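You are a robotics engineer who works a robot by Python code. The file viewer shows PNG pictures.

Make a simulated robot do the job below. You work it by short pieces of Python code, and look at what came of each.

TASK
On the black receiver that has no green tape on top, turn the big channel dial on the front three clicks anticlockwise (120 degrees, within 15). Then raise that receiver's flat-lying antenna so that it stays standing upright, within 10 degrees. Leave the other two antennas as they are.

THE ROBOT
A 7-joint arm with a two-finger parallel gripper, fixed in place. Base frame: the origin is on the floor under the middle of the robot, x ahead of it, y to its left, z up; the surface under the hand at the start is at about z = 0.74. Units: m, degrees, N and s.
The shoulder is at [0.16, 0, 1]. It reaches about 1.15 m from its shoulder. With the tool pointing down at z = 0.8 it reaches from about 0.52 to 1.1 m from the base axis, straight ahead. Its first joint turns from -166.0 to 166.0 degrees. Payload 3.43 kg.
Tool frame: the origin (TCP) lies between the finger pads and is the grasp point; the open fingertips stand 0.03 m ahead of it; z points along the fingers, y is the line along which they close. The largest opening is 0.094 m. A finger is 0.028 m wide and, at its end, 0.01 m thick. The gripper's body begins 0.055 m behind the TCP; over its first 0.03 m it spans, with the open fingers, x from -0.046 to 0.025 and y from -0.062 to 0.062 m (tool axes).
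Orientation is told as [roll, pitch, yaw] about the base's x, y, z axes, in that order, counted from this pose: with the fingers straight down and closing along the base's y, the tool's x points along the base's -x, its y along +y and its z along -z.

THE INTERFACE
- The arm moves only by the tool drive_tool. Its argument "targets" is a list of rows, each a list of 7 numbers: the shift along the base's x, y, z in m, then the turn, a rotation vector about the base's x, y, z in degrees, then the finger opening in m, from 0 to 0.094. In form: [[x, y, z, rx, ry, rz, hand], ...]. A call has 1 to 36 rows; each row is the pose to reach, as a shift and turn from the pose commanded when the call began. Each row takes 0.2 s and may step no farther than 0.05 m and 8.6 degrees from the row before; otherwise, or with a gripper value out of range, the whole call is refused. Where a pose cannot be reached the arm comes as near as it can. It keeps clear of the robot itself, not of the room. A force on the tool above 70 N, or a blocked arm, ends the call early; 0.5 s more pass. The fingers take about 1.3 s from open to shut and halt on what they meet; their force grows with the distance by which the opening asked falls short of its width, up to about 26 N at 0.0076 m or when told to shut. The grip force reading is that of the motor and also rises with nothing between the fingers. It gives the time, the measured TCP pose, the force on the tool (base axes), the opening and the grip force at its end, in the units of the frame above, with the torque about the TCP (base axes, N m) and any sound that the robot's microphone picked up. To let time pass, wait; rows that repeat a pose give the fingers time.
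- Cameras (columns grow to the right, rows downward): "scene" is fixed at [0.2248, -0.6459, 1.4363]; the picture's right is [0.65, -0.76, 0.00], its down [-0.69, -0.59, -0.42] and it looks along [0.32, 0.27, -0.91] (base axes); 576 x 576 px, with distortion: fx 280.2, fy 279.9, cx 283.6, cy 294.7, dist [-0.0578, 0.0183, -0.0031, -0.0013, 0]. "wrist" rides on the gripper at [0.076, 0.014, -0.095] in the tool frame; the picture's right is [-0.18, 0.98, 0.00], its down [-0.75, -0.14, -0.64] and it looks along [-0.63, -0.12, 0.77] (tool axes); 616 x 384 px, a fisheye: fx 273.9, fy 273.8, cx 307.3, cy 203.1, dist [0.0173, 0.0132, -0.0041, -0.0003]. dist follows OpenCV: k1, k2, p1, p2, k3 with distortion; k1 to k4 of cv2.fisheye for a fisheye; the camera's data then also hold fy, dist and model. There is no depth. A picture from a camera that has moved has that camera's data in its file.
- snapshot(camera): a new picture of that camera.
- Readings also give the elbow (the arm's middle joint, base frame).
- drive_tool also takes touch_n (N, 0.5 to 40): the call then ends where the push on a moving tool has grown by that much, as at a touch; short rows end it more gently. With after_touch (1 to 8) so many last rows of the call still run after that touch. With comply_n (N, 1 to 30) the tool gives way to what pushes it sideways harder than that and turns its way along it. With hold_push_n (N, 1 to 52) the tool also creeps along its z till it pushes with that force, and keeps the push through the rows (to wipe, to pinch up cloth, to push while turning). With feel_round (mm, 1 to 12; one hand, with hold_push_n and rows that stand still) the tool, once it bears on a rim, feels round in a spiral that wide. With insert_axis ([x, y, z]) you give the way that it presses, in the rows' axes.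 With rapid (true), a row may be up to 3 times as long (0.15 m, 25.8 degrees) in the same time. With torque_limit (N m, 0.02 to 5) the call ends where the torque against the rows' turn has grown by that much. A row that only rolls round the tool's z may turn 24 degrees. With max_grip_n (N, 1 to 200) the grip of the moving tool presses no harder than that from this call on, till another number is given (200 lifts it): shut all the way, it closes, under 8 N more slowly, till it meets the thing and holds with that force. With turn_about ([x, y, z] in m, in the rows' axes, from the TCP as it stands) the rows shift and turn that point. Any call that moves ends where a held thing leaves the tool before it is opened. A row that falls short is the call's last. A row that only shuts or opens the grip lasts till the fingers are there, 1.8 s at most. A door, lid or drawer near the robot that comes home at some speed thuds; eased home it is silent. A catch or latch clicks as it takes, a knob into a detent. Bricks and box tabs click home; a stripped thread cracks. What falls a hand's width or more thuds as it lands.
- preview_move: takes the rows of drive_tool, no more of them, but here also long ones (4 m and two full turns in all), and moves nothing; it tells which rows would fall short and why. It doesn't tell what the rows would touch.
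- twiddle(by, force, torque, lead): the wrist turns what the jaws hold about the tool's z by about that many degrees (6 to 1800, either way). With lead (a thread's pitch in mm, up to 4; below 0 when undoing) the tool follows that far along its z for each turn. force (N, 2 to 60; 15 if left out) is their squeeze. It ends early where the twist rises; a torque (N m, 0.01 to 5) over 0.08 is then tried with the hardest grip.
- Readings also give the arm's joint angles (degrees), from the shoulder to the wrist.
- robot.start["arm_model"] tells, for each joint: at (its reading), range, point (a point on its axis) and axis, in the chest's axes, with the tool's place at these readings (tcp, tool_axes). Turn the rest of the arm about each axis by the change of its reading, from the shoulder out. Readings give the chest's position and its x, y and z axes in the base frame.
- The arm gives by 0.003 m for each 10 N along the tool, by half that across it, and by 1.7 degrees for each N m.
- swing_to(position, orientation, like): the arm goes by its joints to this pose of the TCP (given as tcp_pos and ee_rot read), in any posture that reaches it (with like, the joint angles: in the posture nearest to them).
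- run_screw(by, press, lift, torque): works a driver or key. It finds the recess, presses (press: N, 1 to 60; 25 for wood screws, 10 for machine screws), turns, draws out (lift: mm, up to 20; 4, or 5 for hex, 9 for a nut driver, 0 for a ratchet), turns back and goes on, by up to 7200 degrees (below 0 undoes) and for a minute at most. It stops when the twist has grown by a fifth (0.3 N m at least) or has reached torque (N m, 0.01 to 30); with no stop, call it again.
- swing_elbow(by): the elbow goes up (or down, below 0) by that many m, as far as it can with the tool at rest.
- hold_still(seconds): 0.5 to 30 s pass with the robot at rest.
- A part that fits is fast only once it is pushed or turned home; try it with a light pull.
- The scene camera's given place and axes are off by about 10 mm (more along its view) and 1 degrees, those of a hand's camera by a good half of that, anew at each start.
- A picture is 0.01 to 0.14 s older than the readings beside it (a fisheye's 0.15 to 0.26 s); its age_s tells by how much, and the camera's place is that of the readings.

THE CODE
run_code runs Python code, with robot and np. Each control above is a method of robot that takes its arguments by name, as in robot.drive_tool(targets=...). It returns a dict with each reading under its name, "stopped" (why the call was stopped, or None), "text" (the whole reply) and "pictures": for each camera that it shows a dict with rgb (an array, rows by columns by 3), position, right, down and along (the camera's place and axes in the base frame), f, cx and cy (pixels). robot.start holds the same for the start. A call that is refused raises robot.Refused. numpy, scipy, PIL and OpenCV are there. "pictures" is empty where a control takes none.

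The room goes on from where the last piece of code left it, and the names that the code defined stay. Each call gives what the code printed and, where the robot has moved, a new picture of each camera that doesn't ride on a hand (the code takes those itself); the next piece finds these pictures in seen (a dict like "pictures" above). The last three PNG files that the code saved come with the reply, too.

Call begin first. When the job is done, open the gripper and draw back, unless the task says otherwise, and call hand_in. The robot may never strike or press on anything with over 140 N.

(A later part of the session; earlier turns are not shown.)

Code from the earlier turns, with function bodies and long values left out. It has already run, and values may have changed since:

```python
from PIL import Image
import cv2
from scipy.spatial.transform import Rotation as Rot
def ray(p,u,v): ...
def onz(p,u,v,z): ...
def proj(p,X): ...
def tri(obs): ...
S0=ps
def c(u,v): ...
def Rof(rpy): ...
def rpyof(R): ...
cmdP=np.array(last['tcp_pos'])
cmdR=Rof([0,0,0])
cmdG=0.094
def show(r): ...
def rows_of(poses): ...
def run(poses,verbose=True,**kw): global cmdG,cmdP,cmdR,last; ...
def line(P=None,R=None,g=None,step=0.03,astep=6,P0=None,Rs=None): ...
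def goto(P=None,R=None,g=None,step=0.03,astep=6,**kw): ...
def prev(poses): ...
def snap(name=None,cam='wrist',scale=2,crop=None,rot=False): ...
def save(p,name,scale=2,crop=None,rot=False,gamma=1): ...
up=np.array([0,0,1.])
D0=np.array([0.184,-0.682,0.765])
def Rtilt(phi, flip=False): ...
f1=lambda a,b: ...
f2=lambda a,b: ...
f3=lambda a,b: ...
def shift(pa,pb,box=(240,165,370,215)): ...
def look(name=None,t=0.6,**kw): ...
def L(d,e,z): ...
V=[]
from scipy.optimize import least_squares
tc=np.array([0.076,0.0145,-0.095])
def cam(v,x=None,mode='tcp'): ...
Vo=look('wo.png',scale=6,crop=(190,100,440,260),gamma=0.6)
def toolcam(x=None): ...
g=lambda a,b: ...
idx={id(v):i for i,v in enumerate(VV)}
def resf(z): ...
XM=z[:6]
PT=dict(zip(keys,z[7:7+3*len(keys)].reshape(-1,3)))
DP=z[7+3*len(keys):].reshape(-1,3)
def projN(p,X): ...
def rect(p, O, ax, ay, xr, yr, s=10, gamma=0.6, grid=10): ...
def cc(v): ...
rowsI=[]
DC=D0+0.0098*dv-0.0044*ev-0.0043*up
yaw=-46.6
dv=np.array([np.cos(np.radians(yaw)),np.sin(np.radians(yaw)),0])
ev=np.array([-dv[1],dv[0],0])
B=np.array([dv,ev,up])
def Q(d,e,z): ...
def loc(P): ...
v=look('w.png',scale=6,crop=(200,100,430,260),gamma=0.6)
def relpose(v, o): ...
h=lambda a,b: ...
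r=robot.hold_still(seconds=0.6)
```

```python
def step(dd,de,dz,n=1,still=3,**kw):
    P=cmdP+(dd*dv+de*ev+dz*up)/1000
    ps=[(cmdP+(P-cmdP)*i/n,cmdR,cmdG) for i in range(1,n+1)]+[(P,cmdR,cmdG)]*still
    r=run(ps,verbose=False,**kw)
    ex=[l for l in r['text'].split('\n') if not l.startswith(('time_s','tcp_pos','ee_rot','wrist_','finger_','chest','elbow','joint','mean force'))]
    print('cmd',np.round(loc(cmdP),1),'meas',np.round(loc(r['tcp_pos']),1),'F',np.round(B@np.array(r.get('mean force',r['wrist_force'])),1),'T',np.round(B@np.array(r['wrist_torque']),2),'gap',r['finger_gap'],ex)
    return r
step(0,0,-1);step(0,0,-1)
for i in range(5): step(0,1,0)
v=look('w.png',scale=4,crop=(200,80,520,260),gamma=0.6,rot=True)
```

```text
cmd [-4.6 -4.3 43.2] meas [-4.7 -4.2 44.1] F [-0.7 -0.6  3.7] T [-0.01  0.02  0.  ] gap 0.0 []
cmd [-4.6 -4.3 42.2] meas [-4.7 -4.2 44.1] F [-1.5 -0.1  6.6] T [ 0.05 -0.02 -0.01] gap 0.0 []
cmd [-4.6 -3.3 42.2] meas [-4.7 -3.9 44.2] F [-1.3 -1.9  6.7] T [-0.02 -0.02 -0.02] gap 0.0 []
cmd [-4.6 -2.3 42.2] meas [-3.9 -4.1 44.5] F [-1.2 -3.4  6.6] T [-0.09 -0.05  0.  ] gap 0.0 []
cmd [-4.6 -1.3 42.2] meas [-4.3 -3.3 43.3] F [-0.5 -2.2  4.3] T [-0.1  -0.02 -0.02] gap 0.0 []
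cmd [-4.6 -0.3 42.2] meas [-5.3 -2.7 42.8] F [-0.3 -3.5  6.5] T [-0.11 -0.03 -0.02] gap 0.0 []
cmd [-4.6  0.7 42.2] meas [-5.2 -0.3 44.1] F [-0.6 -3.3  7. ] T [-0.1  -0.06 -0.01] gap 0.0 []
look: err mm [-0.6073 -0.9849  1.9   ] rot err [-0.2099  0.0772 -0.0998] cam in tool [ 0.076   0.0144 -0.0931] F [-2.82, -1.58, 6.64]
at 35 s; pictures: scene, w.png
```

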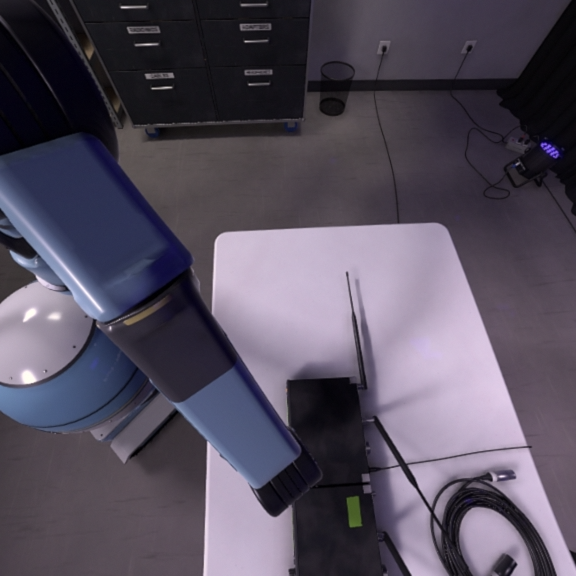

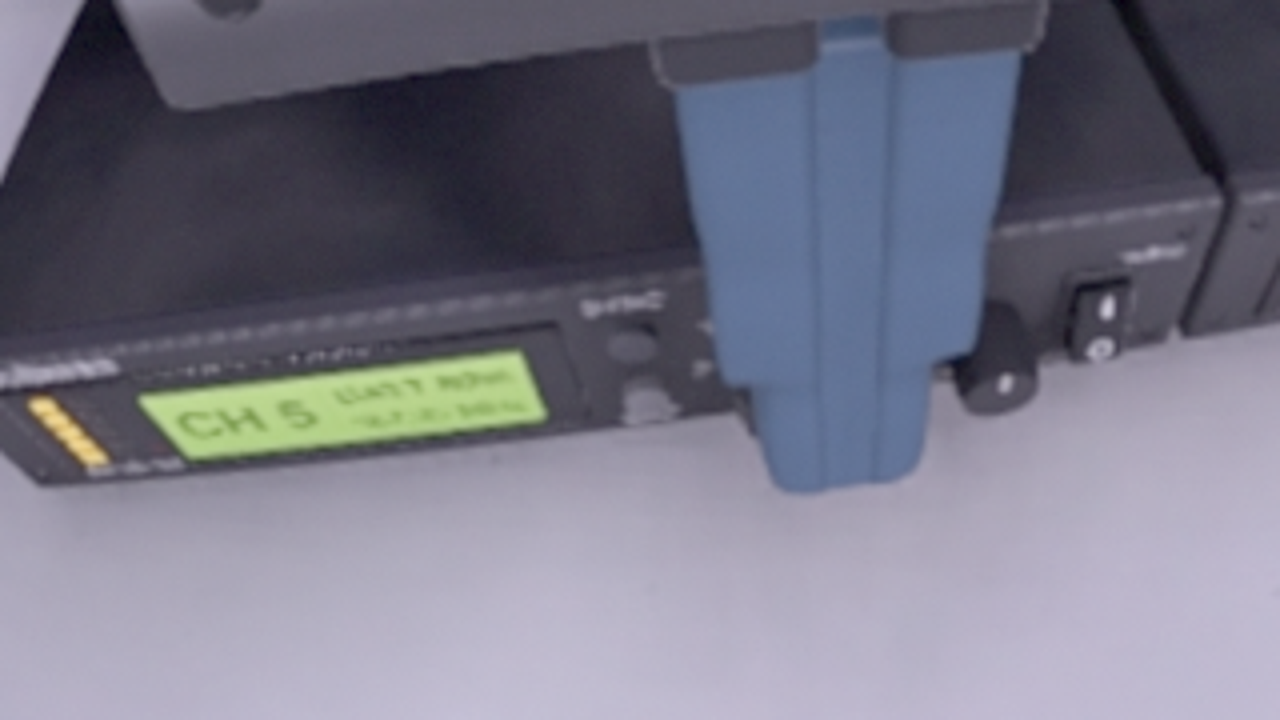

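```python
for i in range(4): step(0,1,0)
step(0,0,6,n=3)
goto(Q(-45,0,45),g=0.094,step=0.01)
def dialview(name='d.png',v=None):
    v=v or look(t=1.0)
    a=rect(cam(v,mode='avg'),DC,-ev,up,(-110,65),(-25,35),s=8)
    Image.fromarray(a).save(name);return v
v=dialview()
```

```text
cmd [-4.6  1.7 42.2] meas [-5.7 -0.6 43.8] F [-0.7 -3.5  7.1] T [-0.12 -0.04 -0.03] gap 0.0 []
cmd [-4.6  2.7 42.2] meas [-4.9  1.2 44. ] F [ 0.6 -3.2  7.3] T [-0.12 -0.09 -0.03] gap 0.0 []
cmd [-4.6  3.7 42.2] meas [-5.7  3.  44.6] F [-1.2 -2.7  7.6] T [-0.08 -0.02 -0.01] gap 0.0 []
cmd [-4.6  4.7 42.2] meas [-6.   3.3 43.6] F [-1.2 -0.4  7.6] T [-0.06 -0.03  0.  ] gap 0.0 []
cmd [-4.6  4.7 48.2] meas [-5.   3.7 46.6] F [-0.  -0.  -0.2] T [0.04 0.01 0.  ] gap 0.0 []
t 41.1 pos [0.155, -0.6602, 0.8045] rot [0.0, 0.0, -46.7] F [0.0, -0.6, -0.1] T [0.01, 0.01, 0.0] gap 0.094 gf 0.1 stop None
    joint angles: [78.2, 43.1, -16.7, 102.0, 18.7, 37.6, -58.9] | joints allow a turn about the tool's z of: [270.0, -180.0]
look: err mm [-0.4143 -1.5913 -1.1   ] rot err [-0.0728 -0.0686  0.    ] cam in tool [ 0.0768  0.0158 -0.0958] F [0.34, 0.07, 0.06]
at 42 s; pictures: scene, d.png
```

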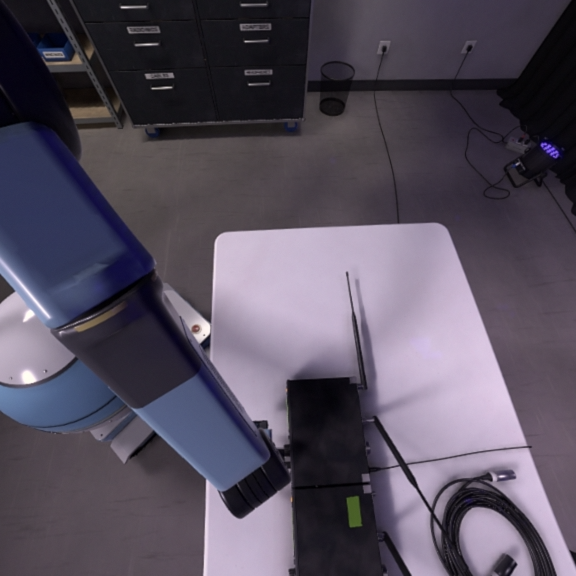

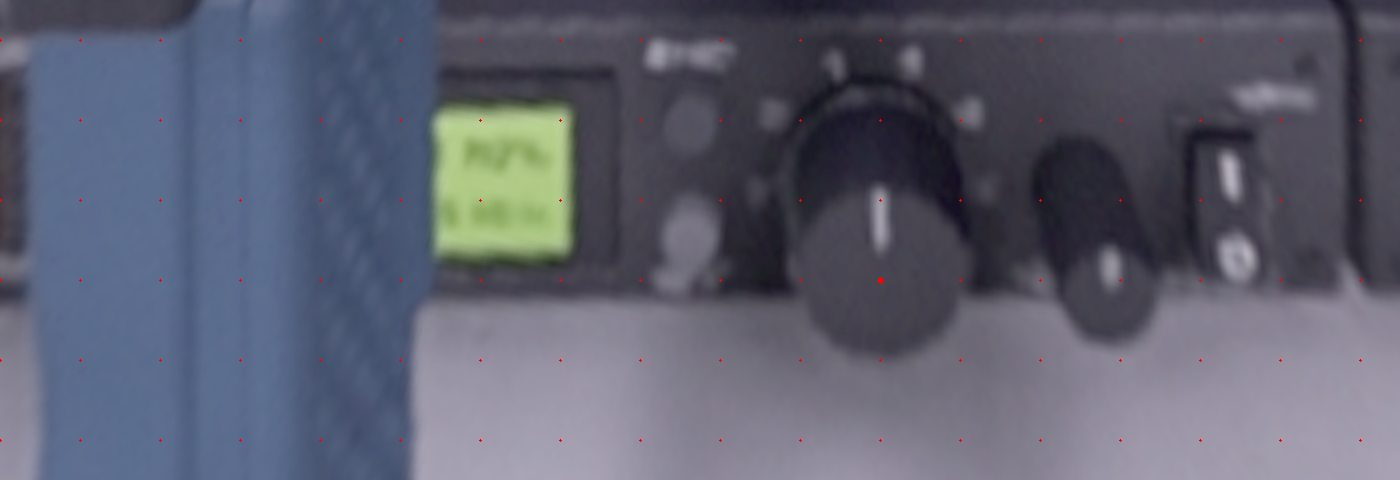

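```python
def approach(e0):
    goto(Q(-35,e0,52),g=0.0,step=0.01,verbose=False)
    robot.hold_still(seconds=0.5)
    goto(Q(-4.5,e0,50),g=0.0,step=0.008,verbose=False)
    r=run(line(Q(-4.5,e0,38),step=0.001),touch_n=3,verbose=False)
    print('touch',r['stopped'] is not None,loc(r['tcp_pos']))
    return r
r=approach(-4)
step(0,0,-1.5);step(0,0,-1.5)
for i in range(5): step(0,1,0)
```

```text
touch True [-4.6669 -4.2023 43.    ]
cmd [-4.7 -4.2 41.5] meas [-5.4 -5.3 42.6] F [-1.5  0.5  2.6] T [-0.02  0.02 -0.01] gap 0.0 []
cmd [-4.7 -4.2 40. ] meas [-5.5 -5.8 42.5] F [-1.2 -0.9  5.6] T [-0.01 -0.01 -0.02] gap 0.0 []
cmd [-4.7 -3.2 40. ] meas [-5.4 -3.9 43.4] F [ 1.3 -1.   7.1] T [ 0.01 -0.06  0.02] gap 0.0 []
cmd [-4.7 -2.2 40. ] meas [-3.9 -3.  42.5] F [0.8 0.1 8.1] T [ 0.07 -0.13  0.  ] gap 0.0 []
cmd [-4.7 -1.2 40. ] meas [-3.2 -2.4 43.4] F [1.  1.  8.7] T [ 0.03 -0.11  0.  ] gap 0.0 []
cmd [-4.7 -0.2 40. ] meas [-5.3 -0.2 44.3] F [ 1.3 -0.3  6.9] T [-0.03 -0.07  0.04] gap 0.0 ['heard: click']
cmd [-4.7  0.8 40. ] meas [-5.3 -0.  44.3] F [ 1.7 -2.   8.4] T [-0.05 -0.09  0.02] gap 0.0 []
at 54 s; pictures: scene
```

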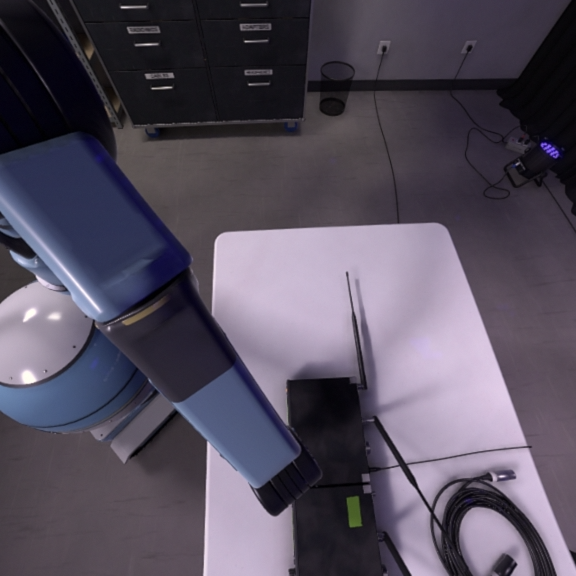

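```python
step(0,-0.7,0)
step(0,0,7,n=3)
v=look('w1.png',scale=4,crop=(200,80,520,260),gamma=0.6,rot=True)
goto(Q(-4.5,-4.5,47),step=0.003,verbose=False)
r=run(line(Q(-4.5,-4.5,38),step=0.001),touch_n=3,verbose=False);print(r['stopped'] is not None,loc(r['tcp_pos']))
def pressto(N):
    for i in range(5):
        r=robot.hold_still(seconds=0.5);fz=r['mean force'][2]
        if fz>N-1: break
        step(0,0,-min(2,(N-fz)*0.3))
pressto(11)
for i in range(11):
    r=step(0,1,0)
    if 'click' in r['text']: break
```

```text
cmd [-4.7  0.1 40. ] meas [-5.3 -0.3 44.3] F [ 1.3 -0.5  8.7] T [-0.06 -0.08 -0.01] gap 0.0 []
cmd [-4.7  0.1 47. ] meas [-5.  -1.1 45.8] F [0.  0.1 0.1] T [-0.02 -0.02  0.01] gap 0.0 []
look: err mm [-0.3009 -1.1252 -1.2   ] rot err [-0.1414  0.0039  0.0004] cam in tool [ 0.0768  0.0168 -0.0949] F [0.2, 0.1, 0.1]
True [-5.1597 -4.2868 44.7   ]
cmd [-5.2 -4.3 42.7] meas [-5.8 -4.4 44.6] F [1.6 0.9 6.2] T [ 0.05 -0.1  -0.01] gap 0.0 []
cmd [-5.2 -4.3 41.3] meas [-5.8 -4.4 44.6] F [1.2 1.1 6.3] T [ 0.02 -0.08 -0.02] gap 0.0 []
cmd [-5.2 -4.3 39.9] meas [-5.2 -5.6 43.8] F [ 1.1  0.9 10.9] T [ 0.05 -0.08  0.02] gap 0.0 []
cmd [-5.2 -3.3 39.9] meas [-5.2 -4.9 44. ] F [ 1.1 -0.7 10.7] T [-0.   -0.13 -0.02] gap 0.0 []
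cmd [-5.2 -2.3 39.9] meas [-5.  -4.8 43.8] F [ 0.9 -1.9 13. ] T [-0.03 -0.14  0.  ] gap 0.0 []
cmd [-5.2 -1.3 39.9] meas [-5.  -4.3 43.8] F [ 0.9 -3.5 13.2] T [-0.07 -0.16 -0.02] gap 0.0 []
cmd [-5.2 -0.3 39.9] meas [-5.5 -1.2 43.2] F [ 1.1 -3.  11.4] T [-0.03 -0.12 -0.03] gap 0.0 []
cmd [-5.2  0.7 39.9] meas [-3.9  0.4 43.4] F [-2.4  0.8 13.6] T [ 0.12 -0.07 -0.04] gap 0.0 []
cmd [-5.2  1.7 39.9] meas [-5.5  0.9 43.8] F [ 0.9 -0.  10.8] T [ 0.03 -0.13  0.04] gap 0.0 []
cmd [-5.2  2.7 39.9] meas [-5.5  1.  43.8] F [-1.6 -0.7 11.2] T [-0.03 -0.07 -0.01] gap 0.0 []
cmd [-5.2  3.7 39.9] meas [-5.2  3.2 43.2] F [-1.4 -1.2 11.5] T [-0.08 -0.1  -0.02] gap 0.0 []
cmd [-5.2  4.7 39.9] meas [-4.7  3.6 43.5] F [-2.1  1.3 11.7] T [ 0.02 -0.08  0.02] gap 0.0 ['heard: click']
at 72 s; pictures: scene, w1.png
```

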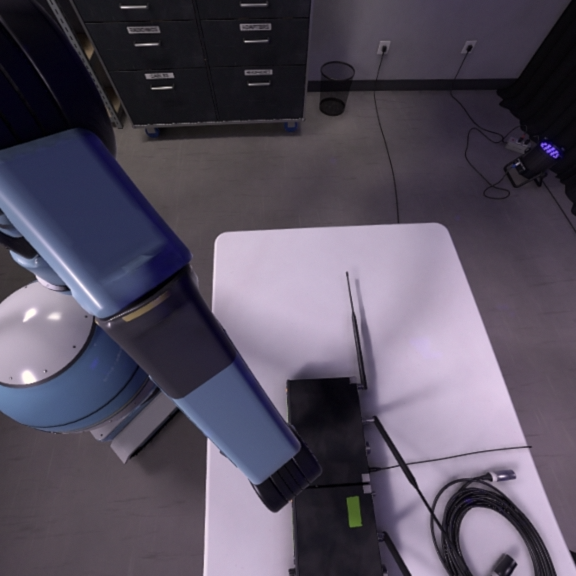

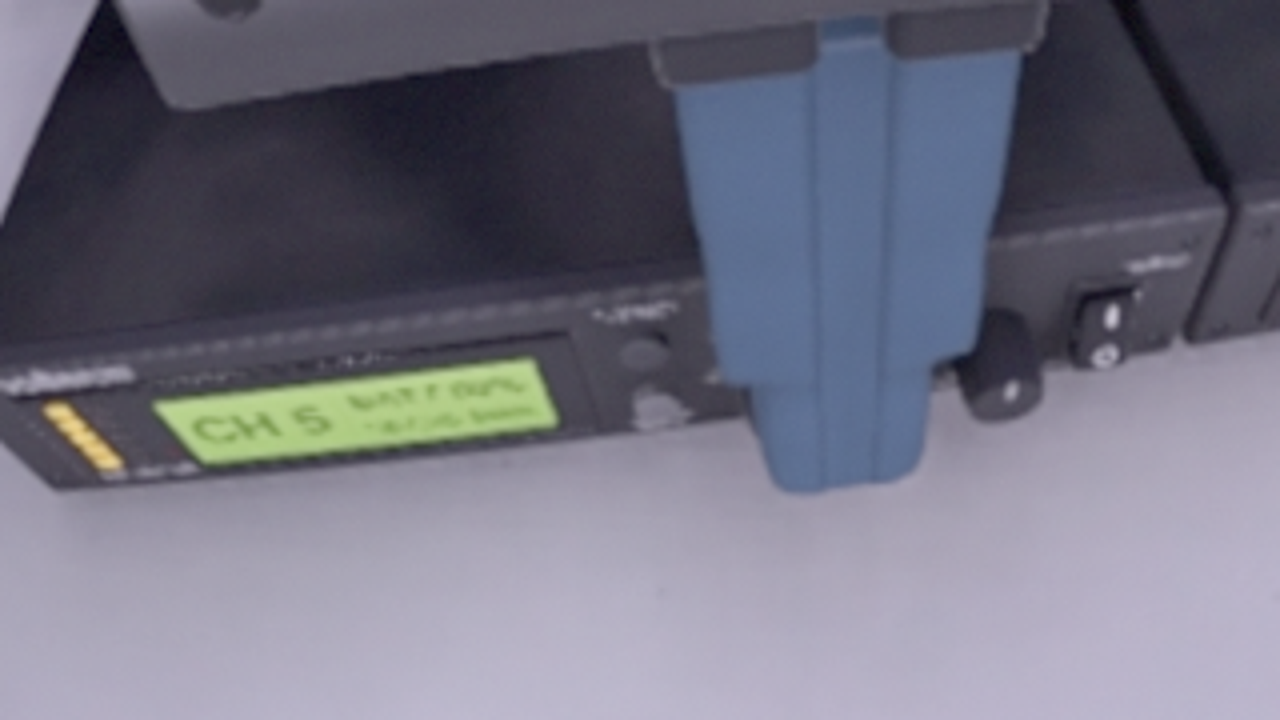

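```python
step(0,0.3,0)
step(0,0,8,n=4)
goto(Q(-45,0,45),g=0.094,step=0.01,verbose=False)
v=dialview()
```

```text
cmd [-5.2  5.  39.9] meas [-4.7  3.6 43.5] F [-1.7  1.3 11.8] T [-0.03 -0.06 -0.01] gap 0.0 []
cmd [-5.2  5.  47.9] meas [-4.9  4.6 46.9] F [ 0.  -0.   0.1] T [0.01 0.01 0.01] gap 0.0 []
look: err mm [ 0.3336 -0.5094 -1.3   ] rot err [ 0.0649 -0.214   0.0998] cam in tool [ 0.0764  0.0154 -0.096 ] F [0.05, -0.18, -0.15]
at 77 s; pictures: scene, d.png
```

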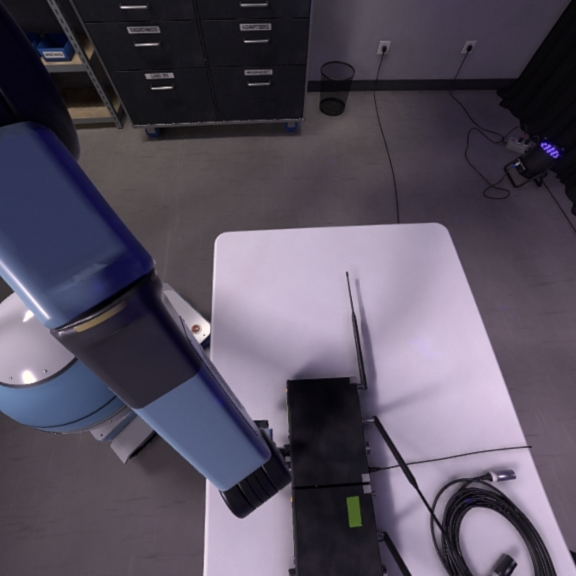

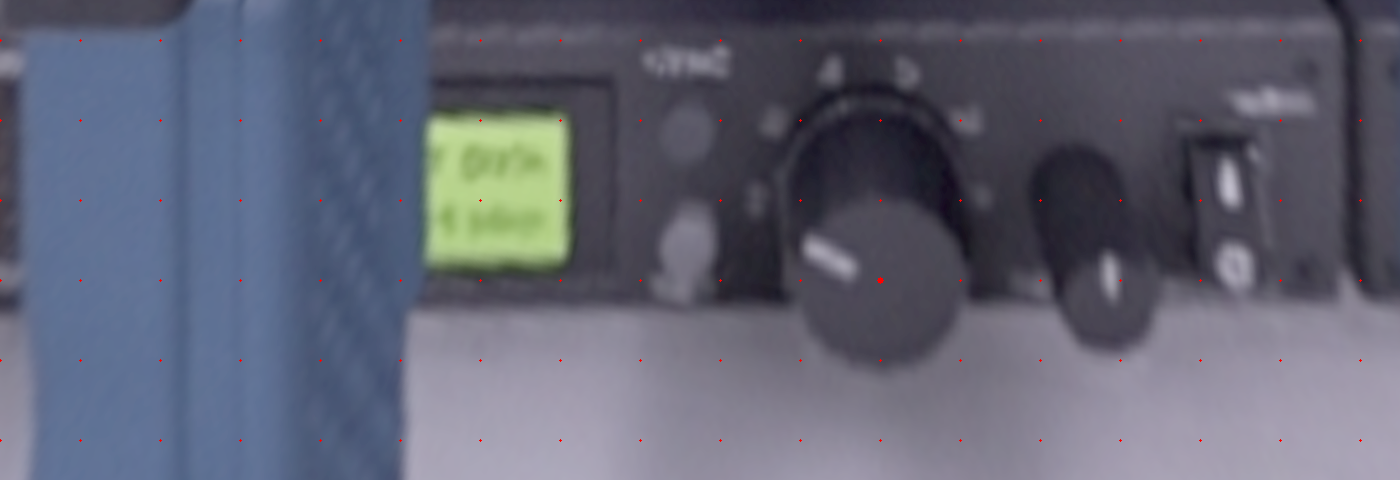

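```python
r=approach(-4.5)
pressto(11)
for i in range(11):
    r=step(0,1,0)
    if 'click' in r['text']: break
step(0,0,8,n=4)
goto(Q(-45,0,45),g=0.094,step=0.01,verbose=False)
v=dialview()
```

```text
touch True [-5.4069 -5.567  43.5   ]
cmd [-5.4 -5.6 41.5] meas [-5.4 -5.6 43.1] F [-1.4  0.1  5.6] T [ 0.   -0.03  0.02] gap 0.0 []
cmd [-5.4 -5.6 39.8] meas [-5.5 -5.6 43.1] F [-2.   0.1  9. ] T [ 0.04 -0.01 -0.01] gap 0.0 []
cmd [-5.4 -5.6 39.1] meas [-5.5 -5.9 43. ] F [-2.5  0.2 10.7] T [ 0.05 -0.05  0.01] gap 0.0 []
cmd [-5.4 -4.6 39.1] meas [-5.5 -5.5 43.1] F [-2.3 -1.2 11. ] T [ 0.03 -0.04  0.01] gap 0.0 []
cmd [-5.4 -3.6 39.1] meas [-5.5 -5.4 43.1] F [-1.8 -1.6 11. ] T [ 0.02 -0.09  0.  ] gap 0.0 []
cmd [-5.4 -2.6 39.1] meas [-5.5 -4.9 43.2] F [-1.3 -3.4 11.2] T [-0.06 -0.04 -0.01] gap 0.0 []
cmd [-5.4 -1.6 39.1] meas [-5.  -2.5 43.5] F [-1.8 -1.7 11.4] T [-0.01 -0.06 -0.02] gap 0.0 []
cmd [-5.4 -0.6 39.1] meas [-5.  -1.9 43.6] F [-1.7 -3.5 13.6] T [-0.11 -0.05 -0.01] gap 0.0 []
cmd [-5.4  0.4 39.1] meas [-4.9 -1.1 44.3] F [ 0.3 -2.3 14.1] T [-0.04 -0.11 -0.05] gap 0.0 []
cmd [-5.4  1.4 39.1] meas [-5.6  2.4 44. ] F [-2.7  2.3 14.3] T [ 0.11 -0.05  0.03] gap 0.0 ['heard: click']
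cmd [-5.4  1.4 47.1] meas [-5.8  1.4 45.9] F [-0.   0.  -0.3] T [ 0.01  0.01 -0.02] gap 0.0 []
look: err mm [-0.8542 -1.0377  0.1   ] rot err [-0.2103  0.0761  0.1002] cam in tool [ 0.0744  0.0145 -0.0954] F [-0.06, -0.18, -0.1]
at 97 s; pictures: scene, d.png
```

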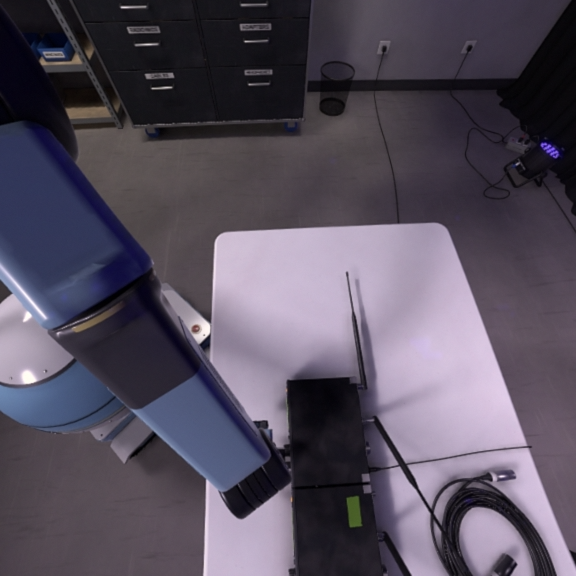

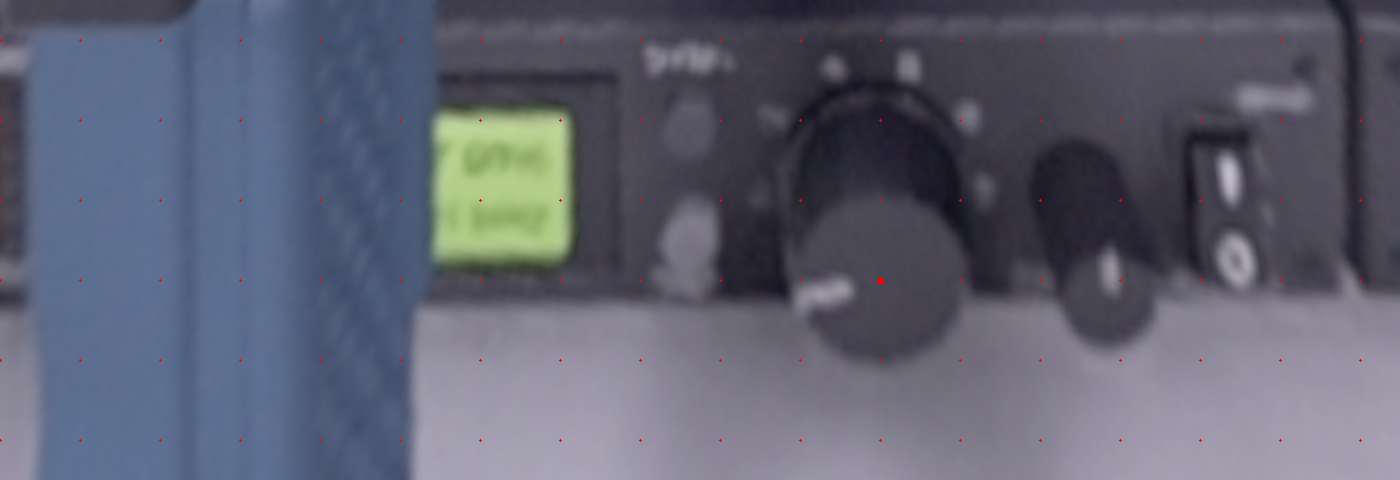

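```python
goto(Q(-50,3,42),Rtilt(20),step=0.01,verbose=False)
vd=dialview()
def ptrangle(v):
    a=rect(cam(v,mode='avg'),DC,-ev,up,(-11,11),(-12,12),s=10,gamma=1,grid=0).astype(float).mean(2)
    m=np.median(a);w=np.clip(a-(m+0.5*(a[30:200,5:200].max()-m)),0,None)
    n,lab,st,ce=cv2.connectedComponentsWithStats((w>0).astype(np.uint8))
    for i in range(1,n):
        if 400<st[i,4]<2500:
            yy,xx=np.nonzero(lab==i);C=np.cov(np.array([xx,-yy]),aweights=w[yy,xx]);e_,V_=np.linalg.eigh(C)
            print('blob',ce[i],st[i,4],'axis from up (cw)',np.degrees(np.arctan2(V_[0,1],V_[1,1])))
ptrangle(V[0]);ptrangle(vd)
```

```text
look: err mm [-0.1726  1.147  -0.9   ] rot err [-0.1292  0.1364  0.0316] cam in tool [ 0.0734  0.0137 -0.0939] F [0.11, 0.01, -0.2]
blob [137.9406  57.5362] 994 axis from up (cw) 18.855625940714102
blob [ 28.1402 127.5353] 1063 axis from up (cw) -99.48677573450462
at 99 s; pictures: scene, d.png
```

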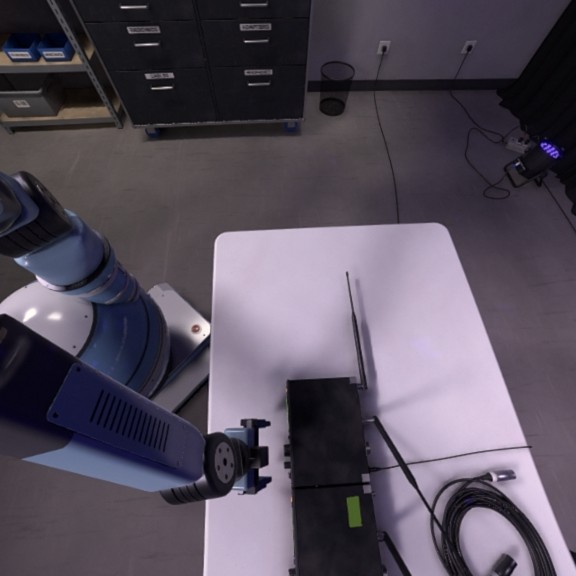

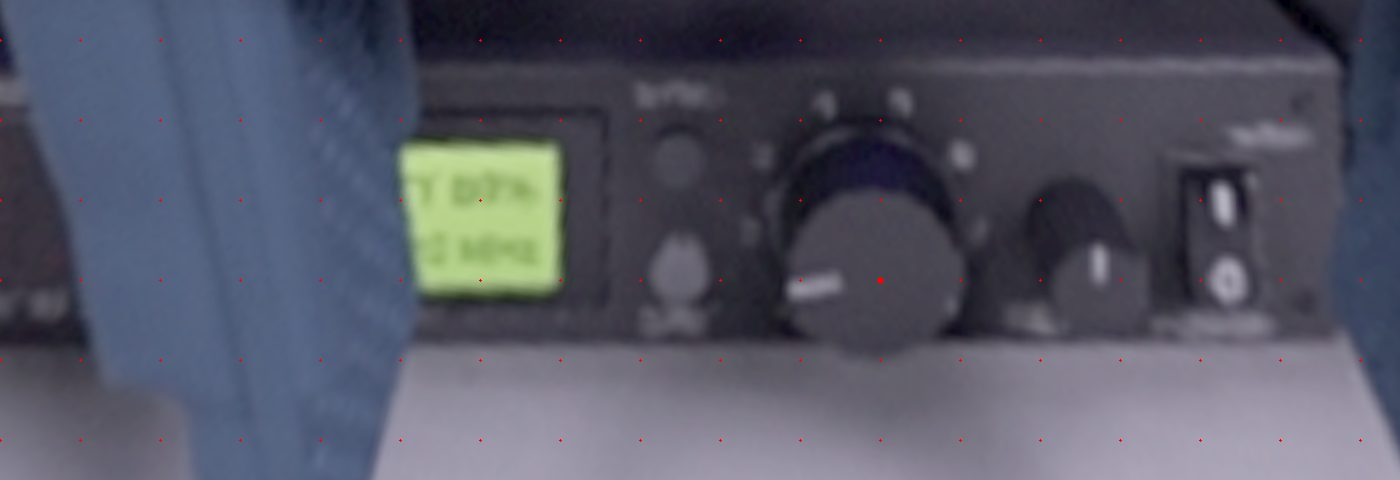

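```python
goto(Q(-50,3,130),Rtilt(0),verbose=False)
A=[]
goto(Q(120,150,130),Rtilt(0))
A.append(look('a0.png',scale=2.5,rot=True,gamma=0.8))
goto(Q(150,270,130),Rof([0,0,yaw-45]))
A.append(look('a1.png',scale=2.5,rot=True,gamma=0.8))
goto(Q(186,260,130),Rof([0,0,yaw-90]))
A.append(look('a2.png',scale=2.5,rot=True,gamma=0.8))
```

```text
t 102.3 pos [0.3791, -0.676, 0.8907] rot [0.0, 0.1, -46.7] F [0.3, -0.2, -0.3] T [-0.01, 0.0, -0.04] gap 0.0941 gf 0.1 stop None
    joint angles: [60.9, 40.6, -16.5, 91.8, 13.9, 49.7, -36.0] | joints allow a turn about the tool's z of: [240.0, -190.0]
look: err mm [0.1754 0.6648 0.2   ] rot err [ 0.0727  0.0686 -0.1   ] cam in tool [ 0.076   0.0152 -0.0955] F [0.35, -0.25, -0.25]
t 104.9 pos [0.4858, -0.617, 0.8901] rot [-0.3, -0.1, -91.8] F [-0.4, -0.1, -0.1] T [0.0, -0.03, -0.02] gap 0.0941 gf 0.0 stop None
    joint angles: [43.4, 41.3, -27.4, 94.1, 22.9, 50.3, 12.0] | joints allow a turn about the tool's z of: [190.0, -250.0]
look: err mm [ 0.5431 -1.0615 -0.6   ] rot err [-0.0942  0.2028 -0.1002] cam in tool [ 0.0771  0.0149 -0.0966] F [0.26, 0.1, -0.02]
t 107.4 pos [0.5046, -0.6485, 0.89] rot [-0.2, -0.1, -136.6] F [0.8, 0.0, -0.4] T [-0.01, -0.01, 0.03] gap 0.0941 gf 0.0 stop None
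    joint angles: [38.2, 47.9, -38.0, 87.0, 32.7, 56.8, 51.4] | joints allow a turn about the tool's z of: [140.0, -290.0]
look: err mm [ 0.0726  0.6642 -0.8   ] rot err [0.0764 0.2101 0.0998] cam in tool [ 0.0777  0.0161 -0.0949] F [-0.28, -0.07, 0.2]
at 108 s; pictures: scene, a0.png, a1.png, a2.png
```

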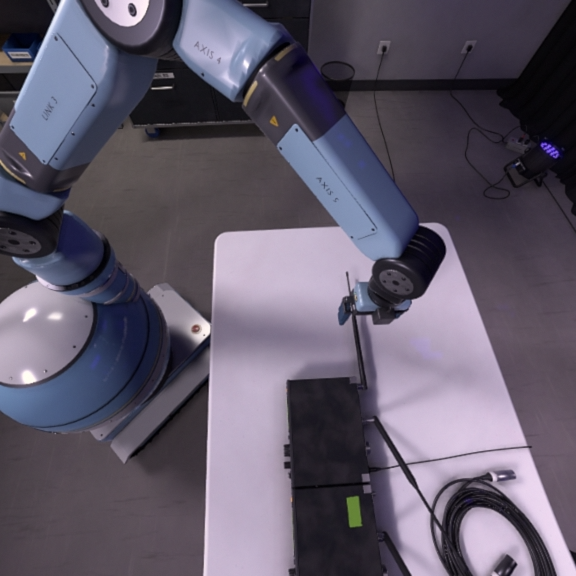

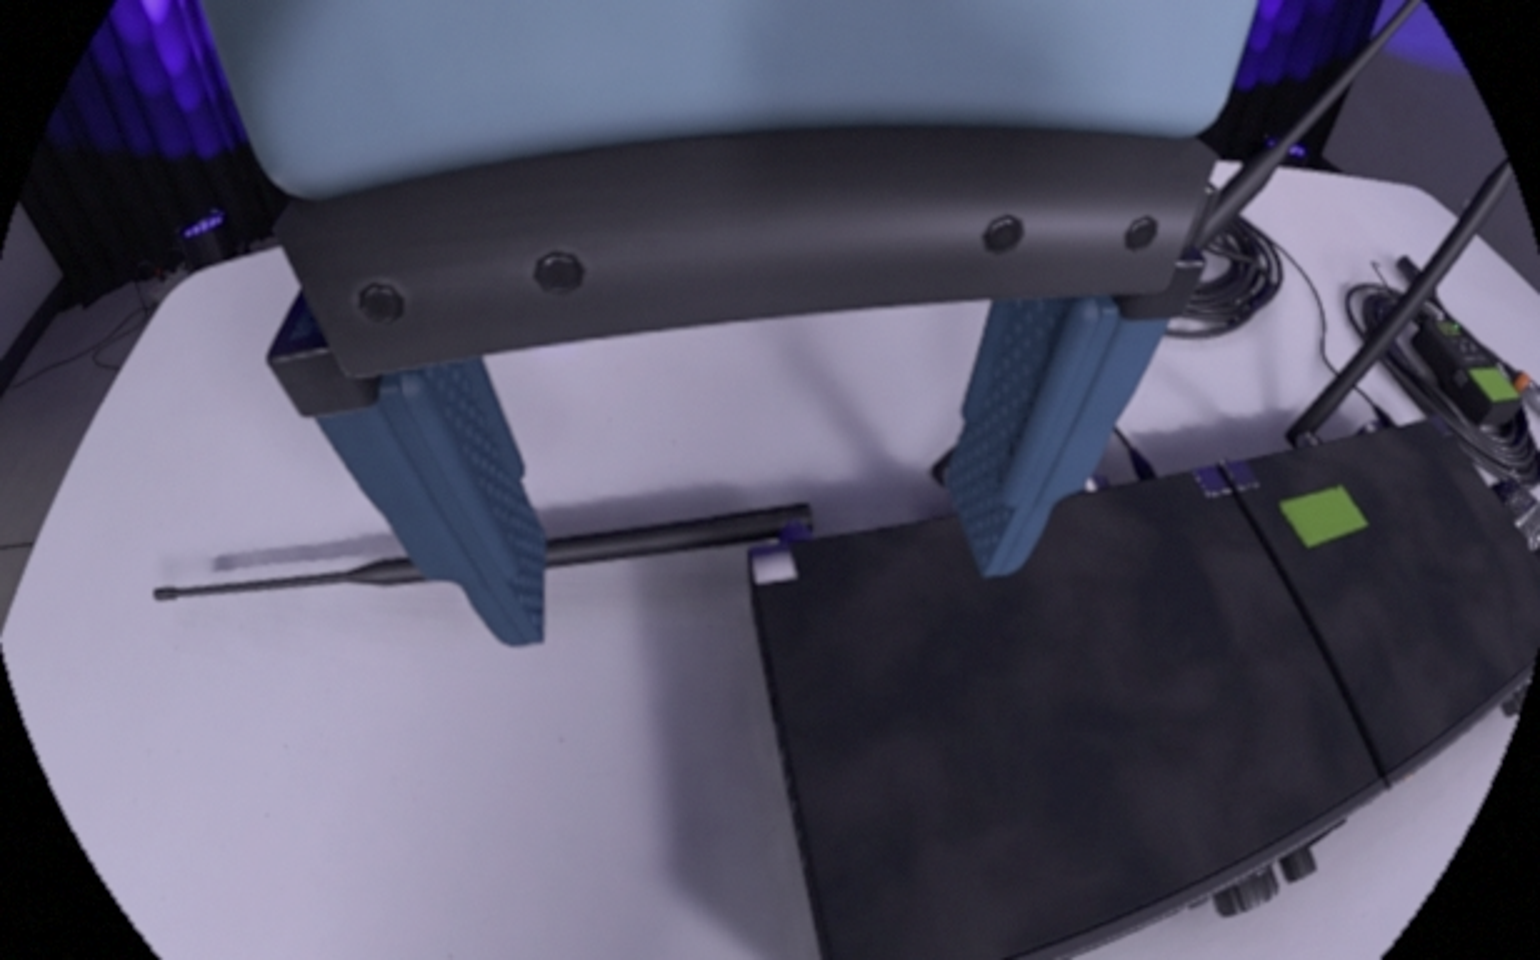

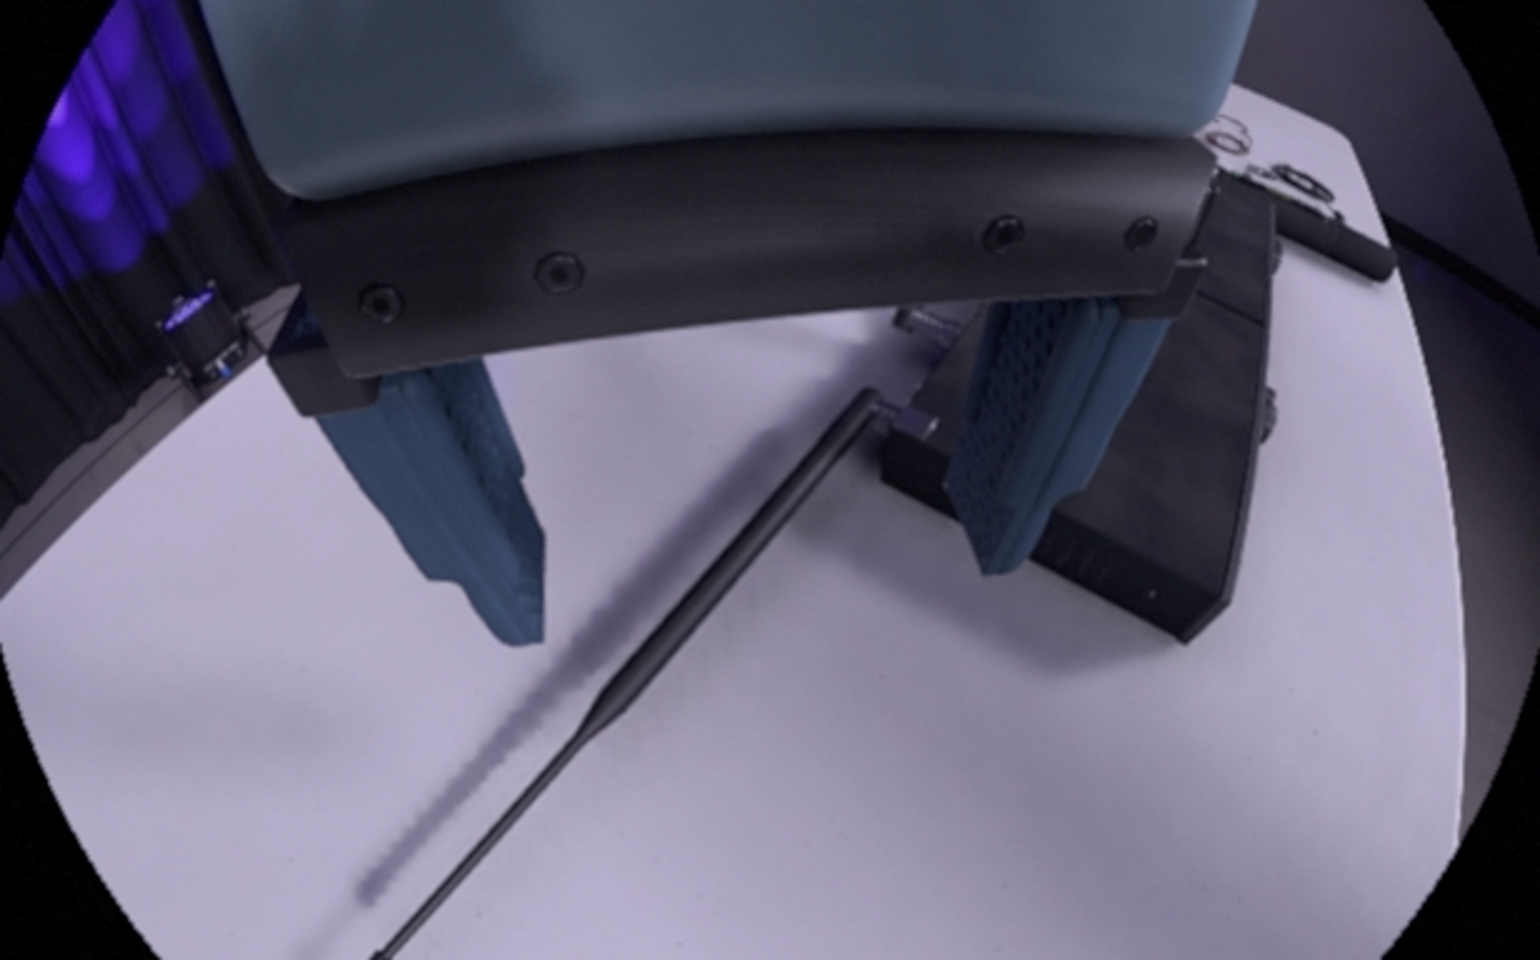

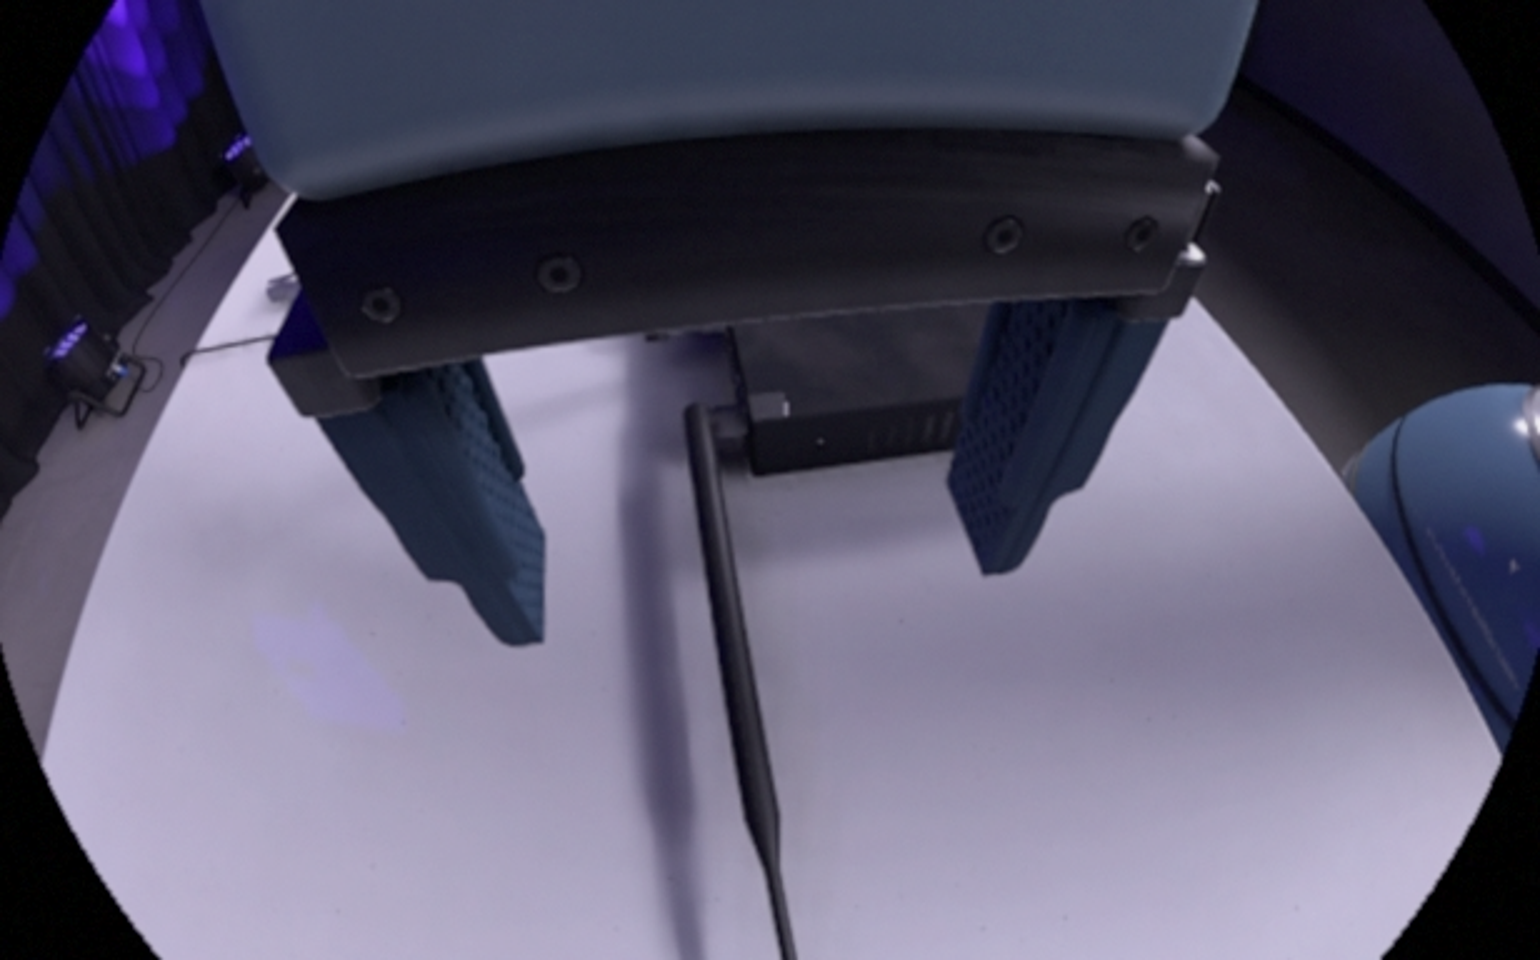

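```python
def ra(v,a,b,s=2.5): return (cam(v,mode='avg'),(616*s-a)/s-.5,(384*s-b)/s-.5)
sc=lambda a,b:(S0,*c(a,b))
G={'base':[ra(A[0],810,518),ra(A[1],872,397),ra(A[2],696,412)],
'tap0':[ra(A[0],390,570),ra(A[1],612,704),ra(A[2],762,818)],
'tap1':[ra(A[0],345,577),ra(A[1],583,738),ra(A[2],771,865)],
'tipknob':[ra(A[0],177,593),ra(A[1],383,955)],
'tip':[ra(A[0],155,595),sc(467,88)],
'cornerTop':[ra(A[0],749,549),ra(A[1],886,437),ra(A[2],751,420)],
'b2':[ra(A[1],900,318),sc(580,678)],
'tap2':[ra(A[0],1250,185),sc(735,920)],
'bS':[sc(541,556),ra(A[0],810,518)],
'tapS':[sc(496,265),ra(A[0],390,570)]}
for k,o in G.items():
    X,res=tri(o);print(k,loc(X),np.array(res).ravel())
ims=[rect(cam(v,mode='avg'),Q(0,0,3),-ev,dv,(-440,-20),(150,220),s=3.5) for v in A]+[rect(S0,Q(0,0,3),-ev,dv,(-440,-20),(150,220),s=3.5)]
Image.fromarray(np.vstack(ims)).save('m.png')
```

```text
base [193.2787 119.2068   0.307 ] [ 0.6 -1.5  0.4 -0.3  0.8  1.4]
tap0 [193.8292 297.1833  -2.5196] [ 1.8 -2.6  0.2  1.3  2.6  1.2]
tap1 [191.7769 314.4644   2.0794] [ 0.  -0.6  0.9  0.5 -0.2  0.4]
tipknob [195.1205 419.1843  -4.0953] [ 0.2 -0.6  0.5  0.8]
tip [189.5587 429.6664   1.589 ] [ 1.3 -1.9  1.   0.4]
cornerTop [171.9558 147.3103  16.9264] [ 1.1 -2.5 -0.5  2.8  0.7 -1.2]
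b2 [204.5284  53.0084  -4.1537] [-4.3 -2.7  3.  -0.6]
tap2 [205.9557 -42.3092 140.1521] [-3.6 -3.   1.9 -1.7]
bS [181.8382 119.904   17.2479] [ 0.6 -0.9 -2.2 -1.4]
tapS [186.044  292.5746  10.6538] [ 1.2  1.6  4.4 -2.2]
at 108 s; pictures: m.png
```

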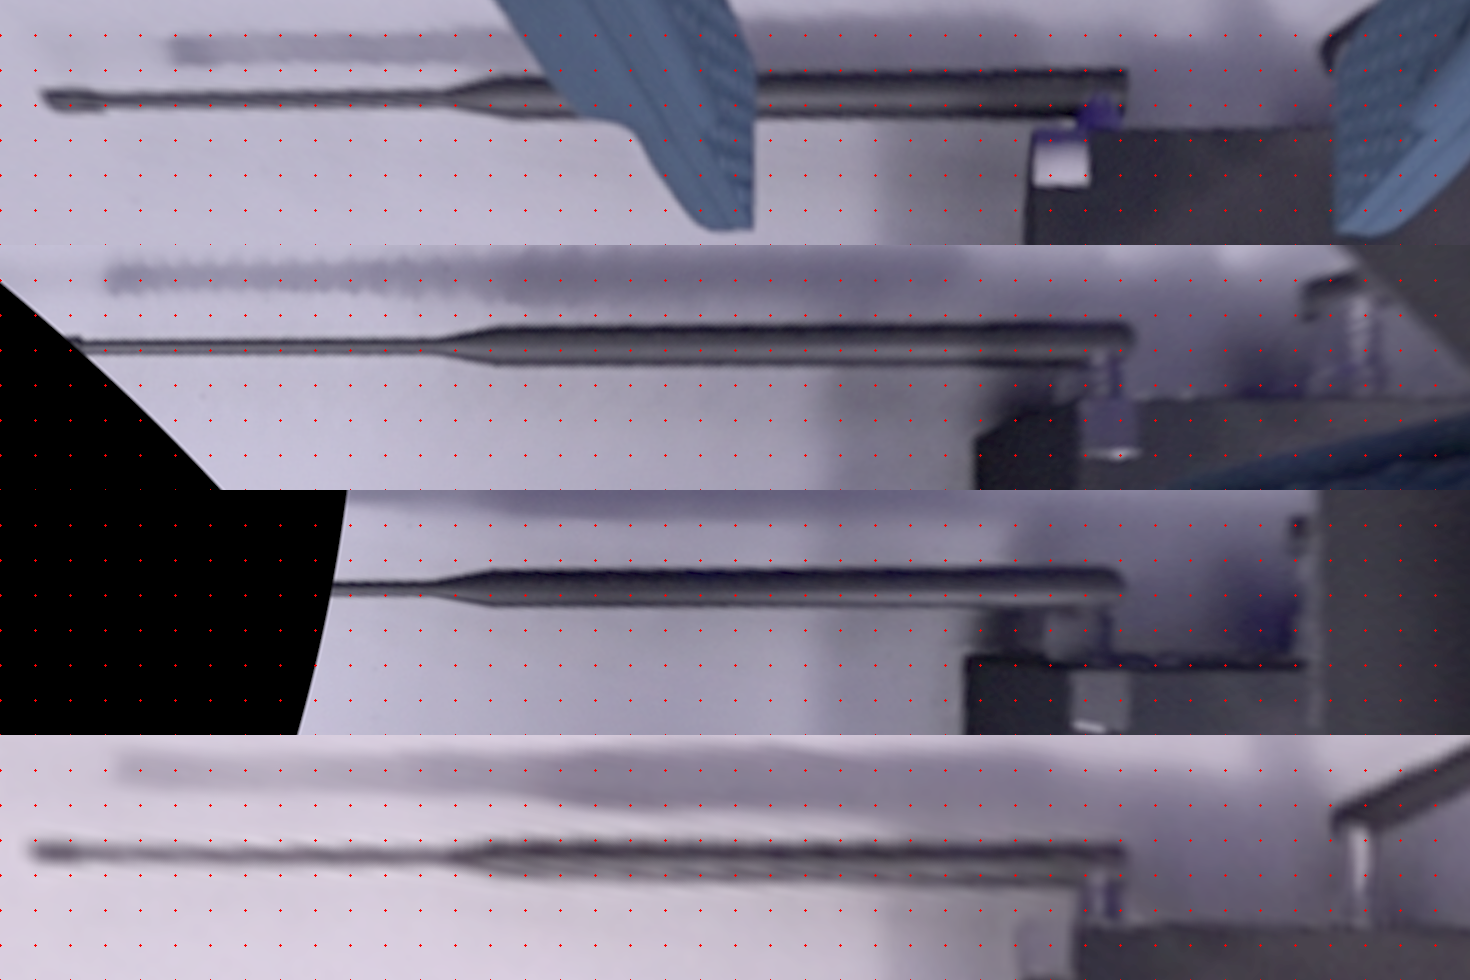

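```python
H=Q(192.5,126,2.5)
def Rax(ang): return Rot.from_rotvec(np.radians(ang)*dv).as_matrix()   # ev -> up for positive ang
print(Rax(90)@ev)
Rdown=Rof([0,0,yaw-90]);print(B@Rdown)
def apose(alpha,gam=70,r=0.150,back=0.0,zg=0.018):
    R=Rax(alpha+gam-90)@Rdown
    G=H+r*(Rax(alpha)@ev)
    return G-R[:,2]*(zg+back),R
P,R=apose(0,back=0.035)
prev(line(P,R)+[(*apose(a),0.03) for a in range(0,60,5)])
goto(P,R,g=0.04,step=0.015)
v=look('w.png',scale=2.5,rot=True,gamma=0.8,t=1.0);A.append(v)
Image.fromarray(rect(cam(v,mode='avg'),Q(0,0,2.5),-ev,dv,(-440,-20),(150,220),s=3.5)).save('m.png')
```

```text
[0. 0. 1.]
[[-0.  1.  0.]
 [ 1.  0.  0.]
 [ 0.  0. -1.]]
every row is in reach
t 109.7 pos [0.534, -0.6276, 0.8134] rot [0.0, -20.3, -136.7] F [1.1, 0.4, 0.0] T [-0.01, 0.0, 0.0] gap 0.0398 gf 0.0 stop None
    joint angles: [24.5, 57.2, -46.5, 91.4, 26.7, 42.2, 63.3] | joints allow a turn about the tool's z of: [130.0, -290.0]
look: err mm [-1.1297  2.2665  0.4963] rot err [-0.2061  0.218   0.    ] cam in tool [ 0.0779  0.0165 -0.0941] F [0.05, -0.06, 0.04]
at 111 s; pictures: scene, w.png, m.png
```

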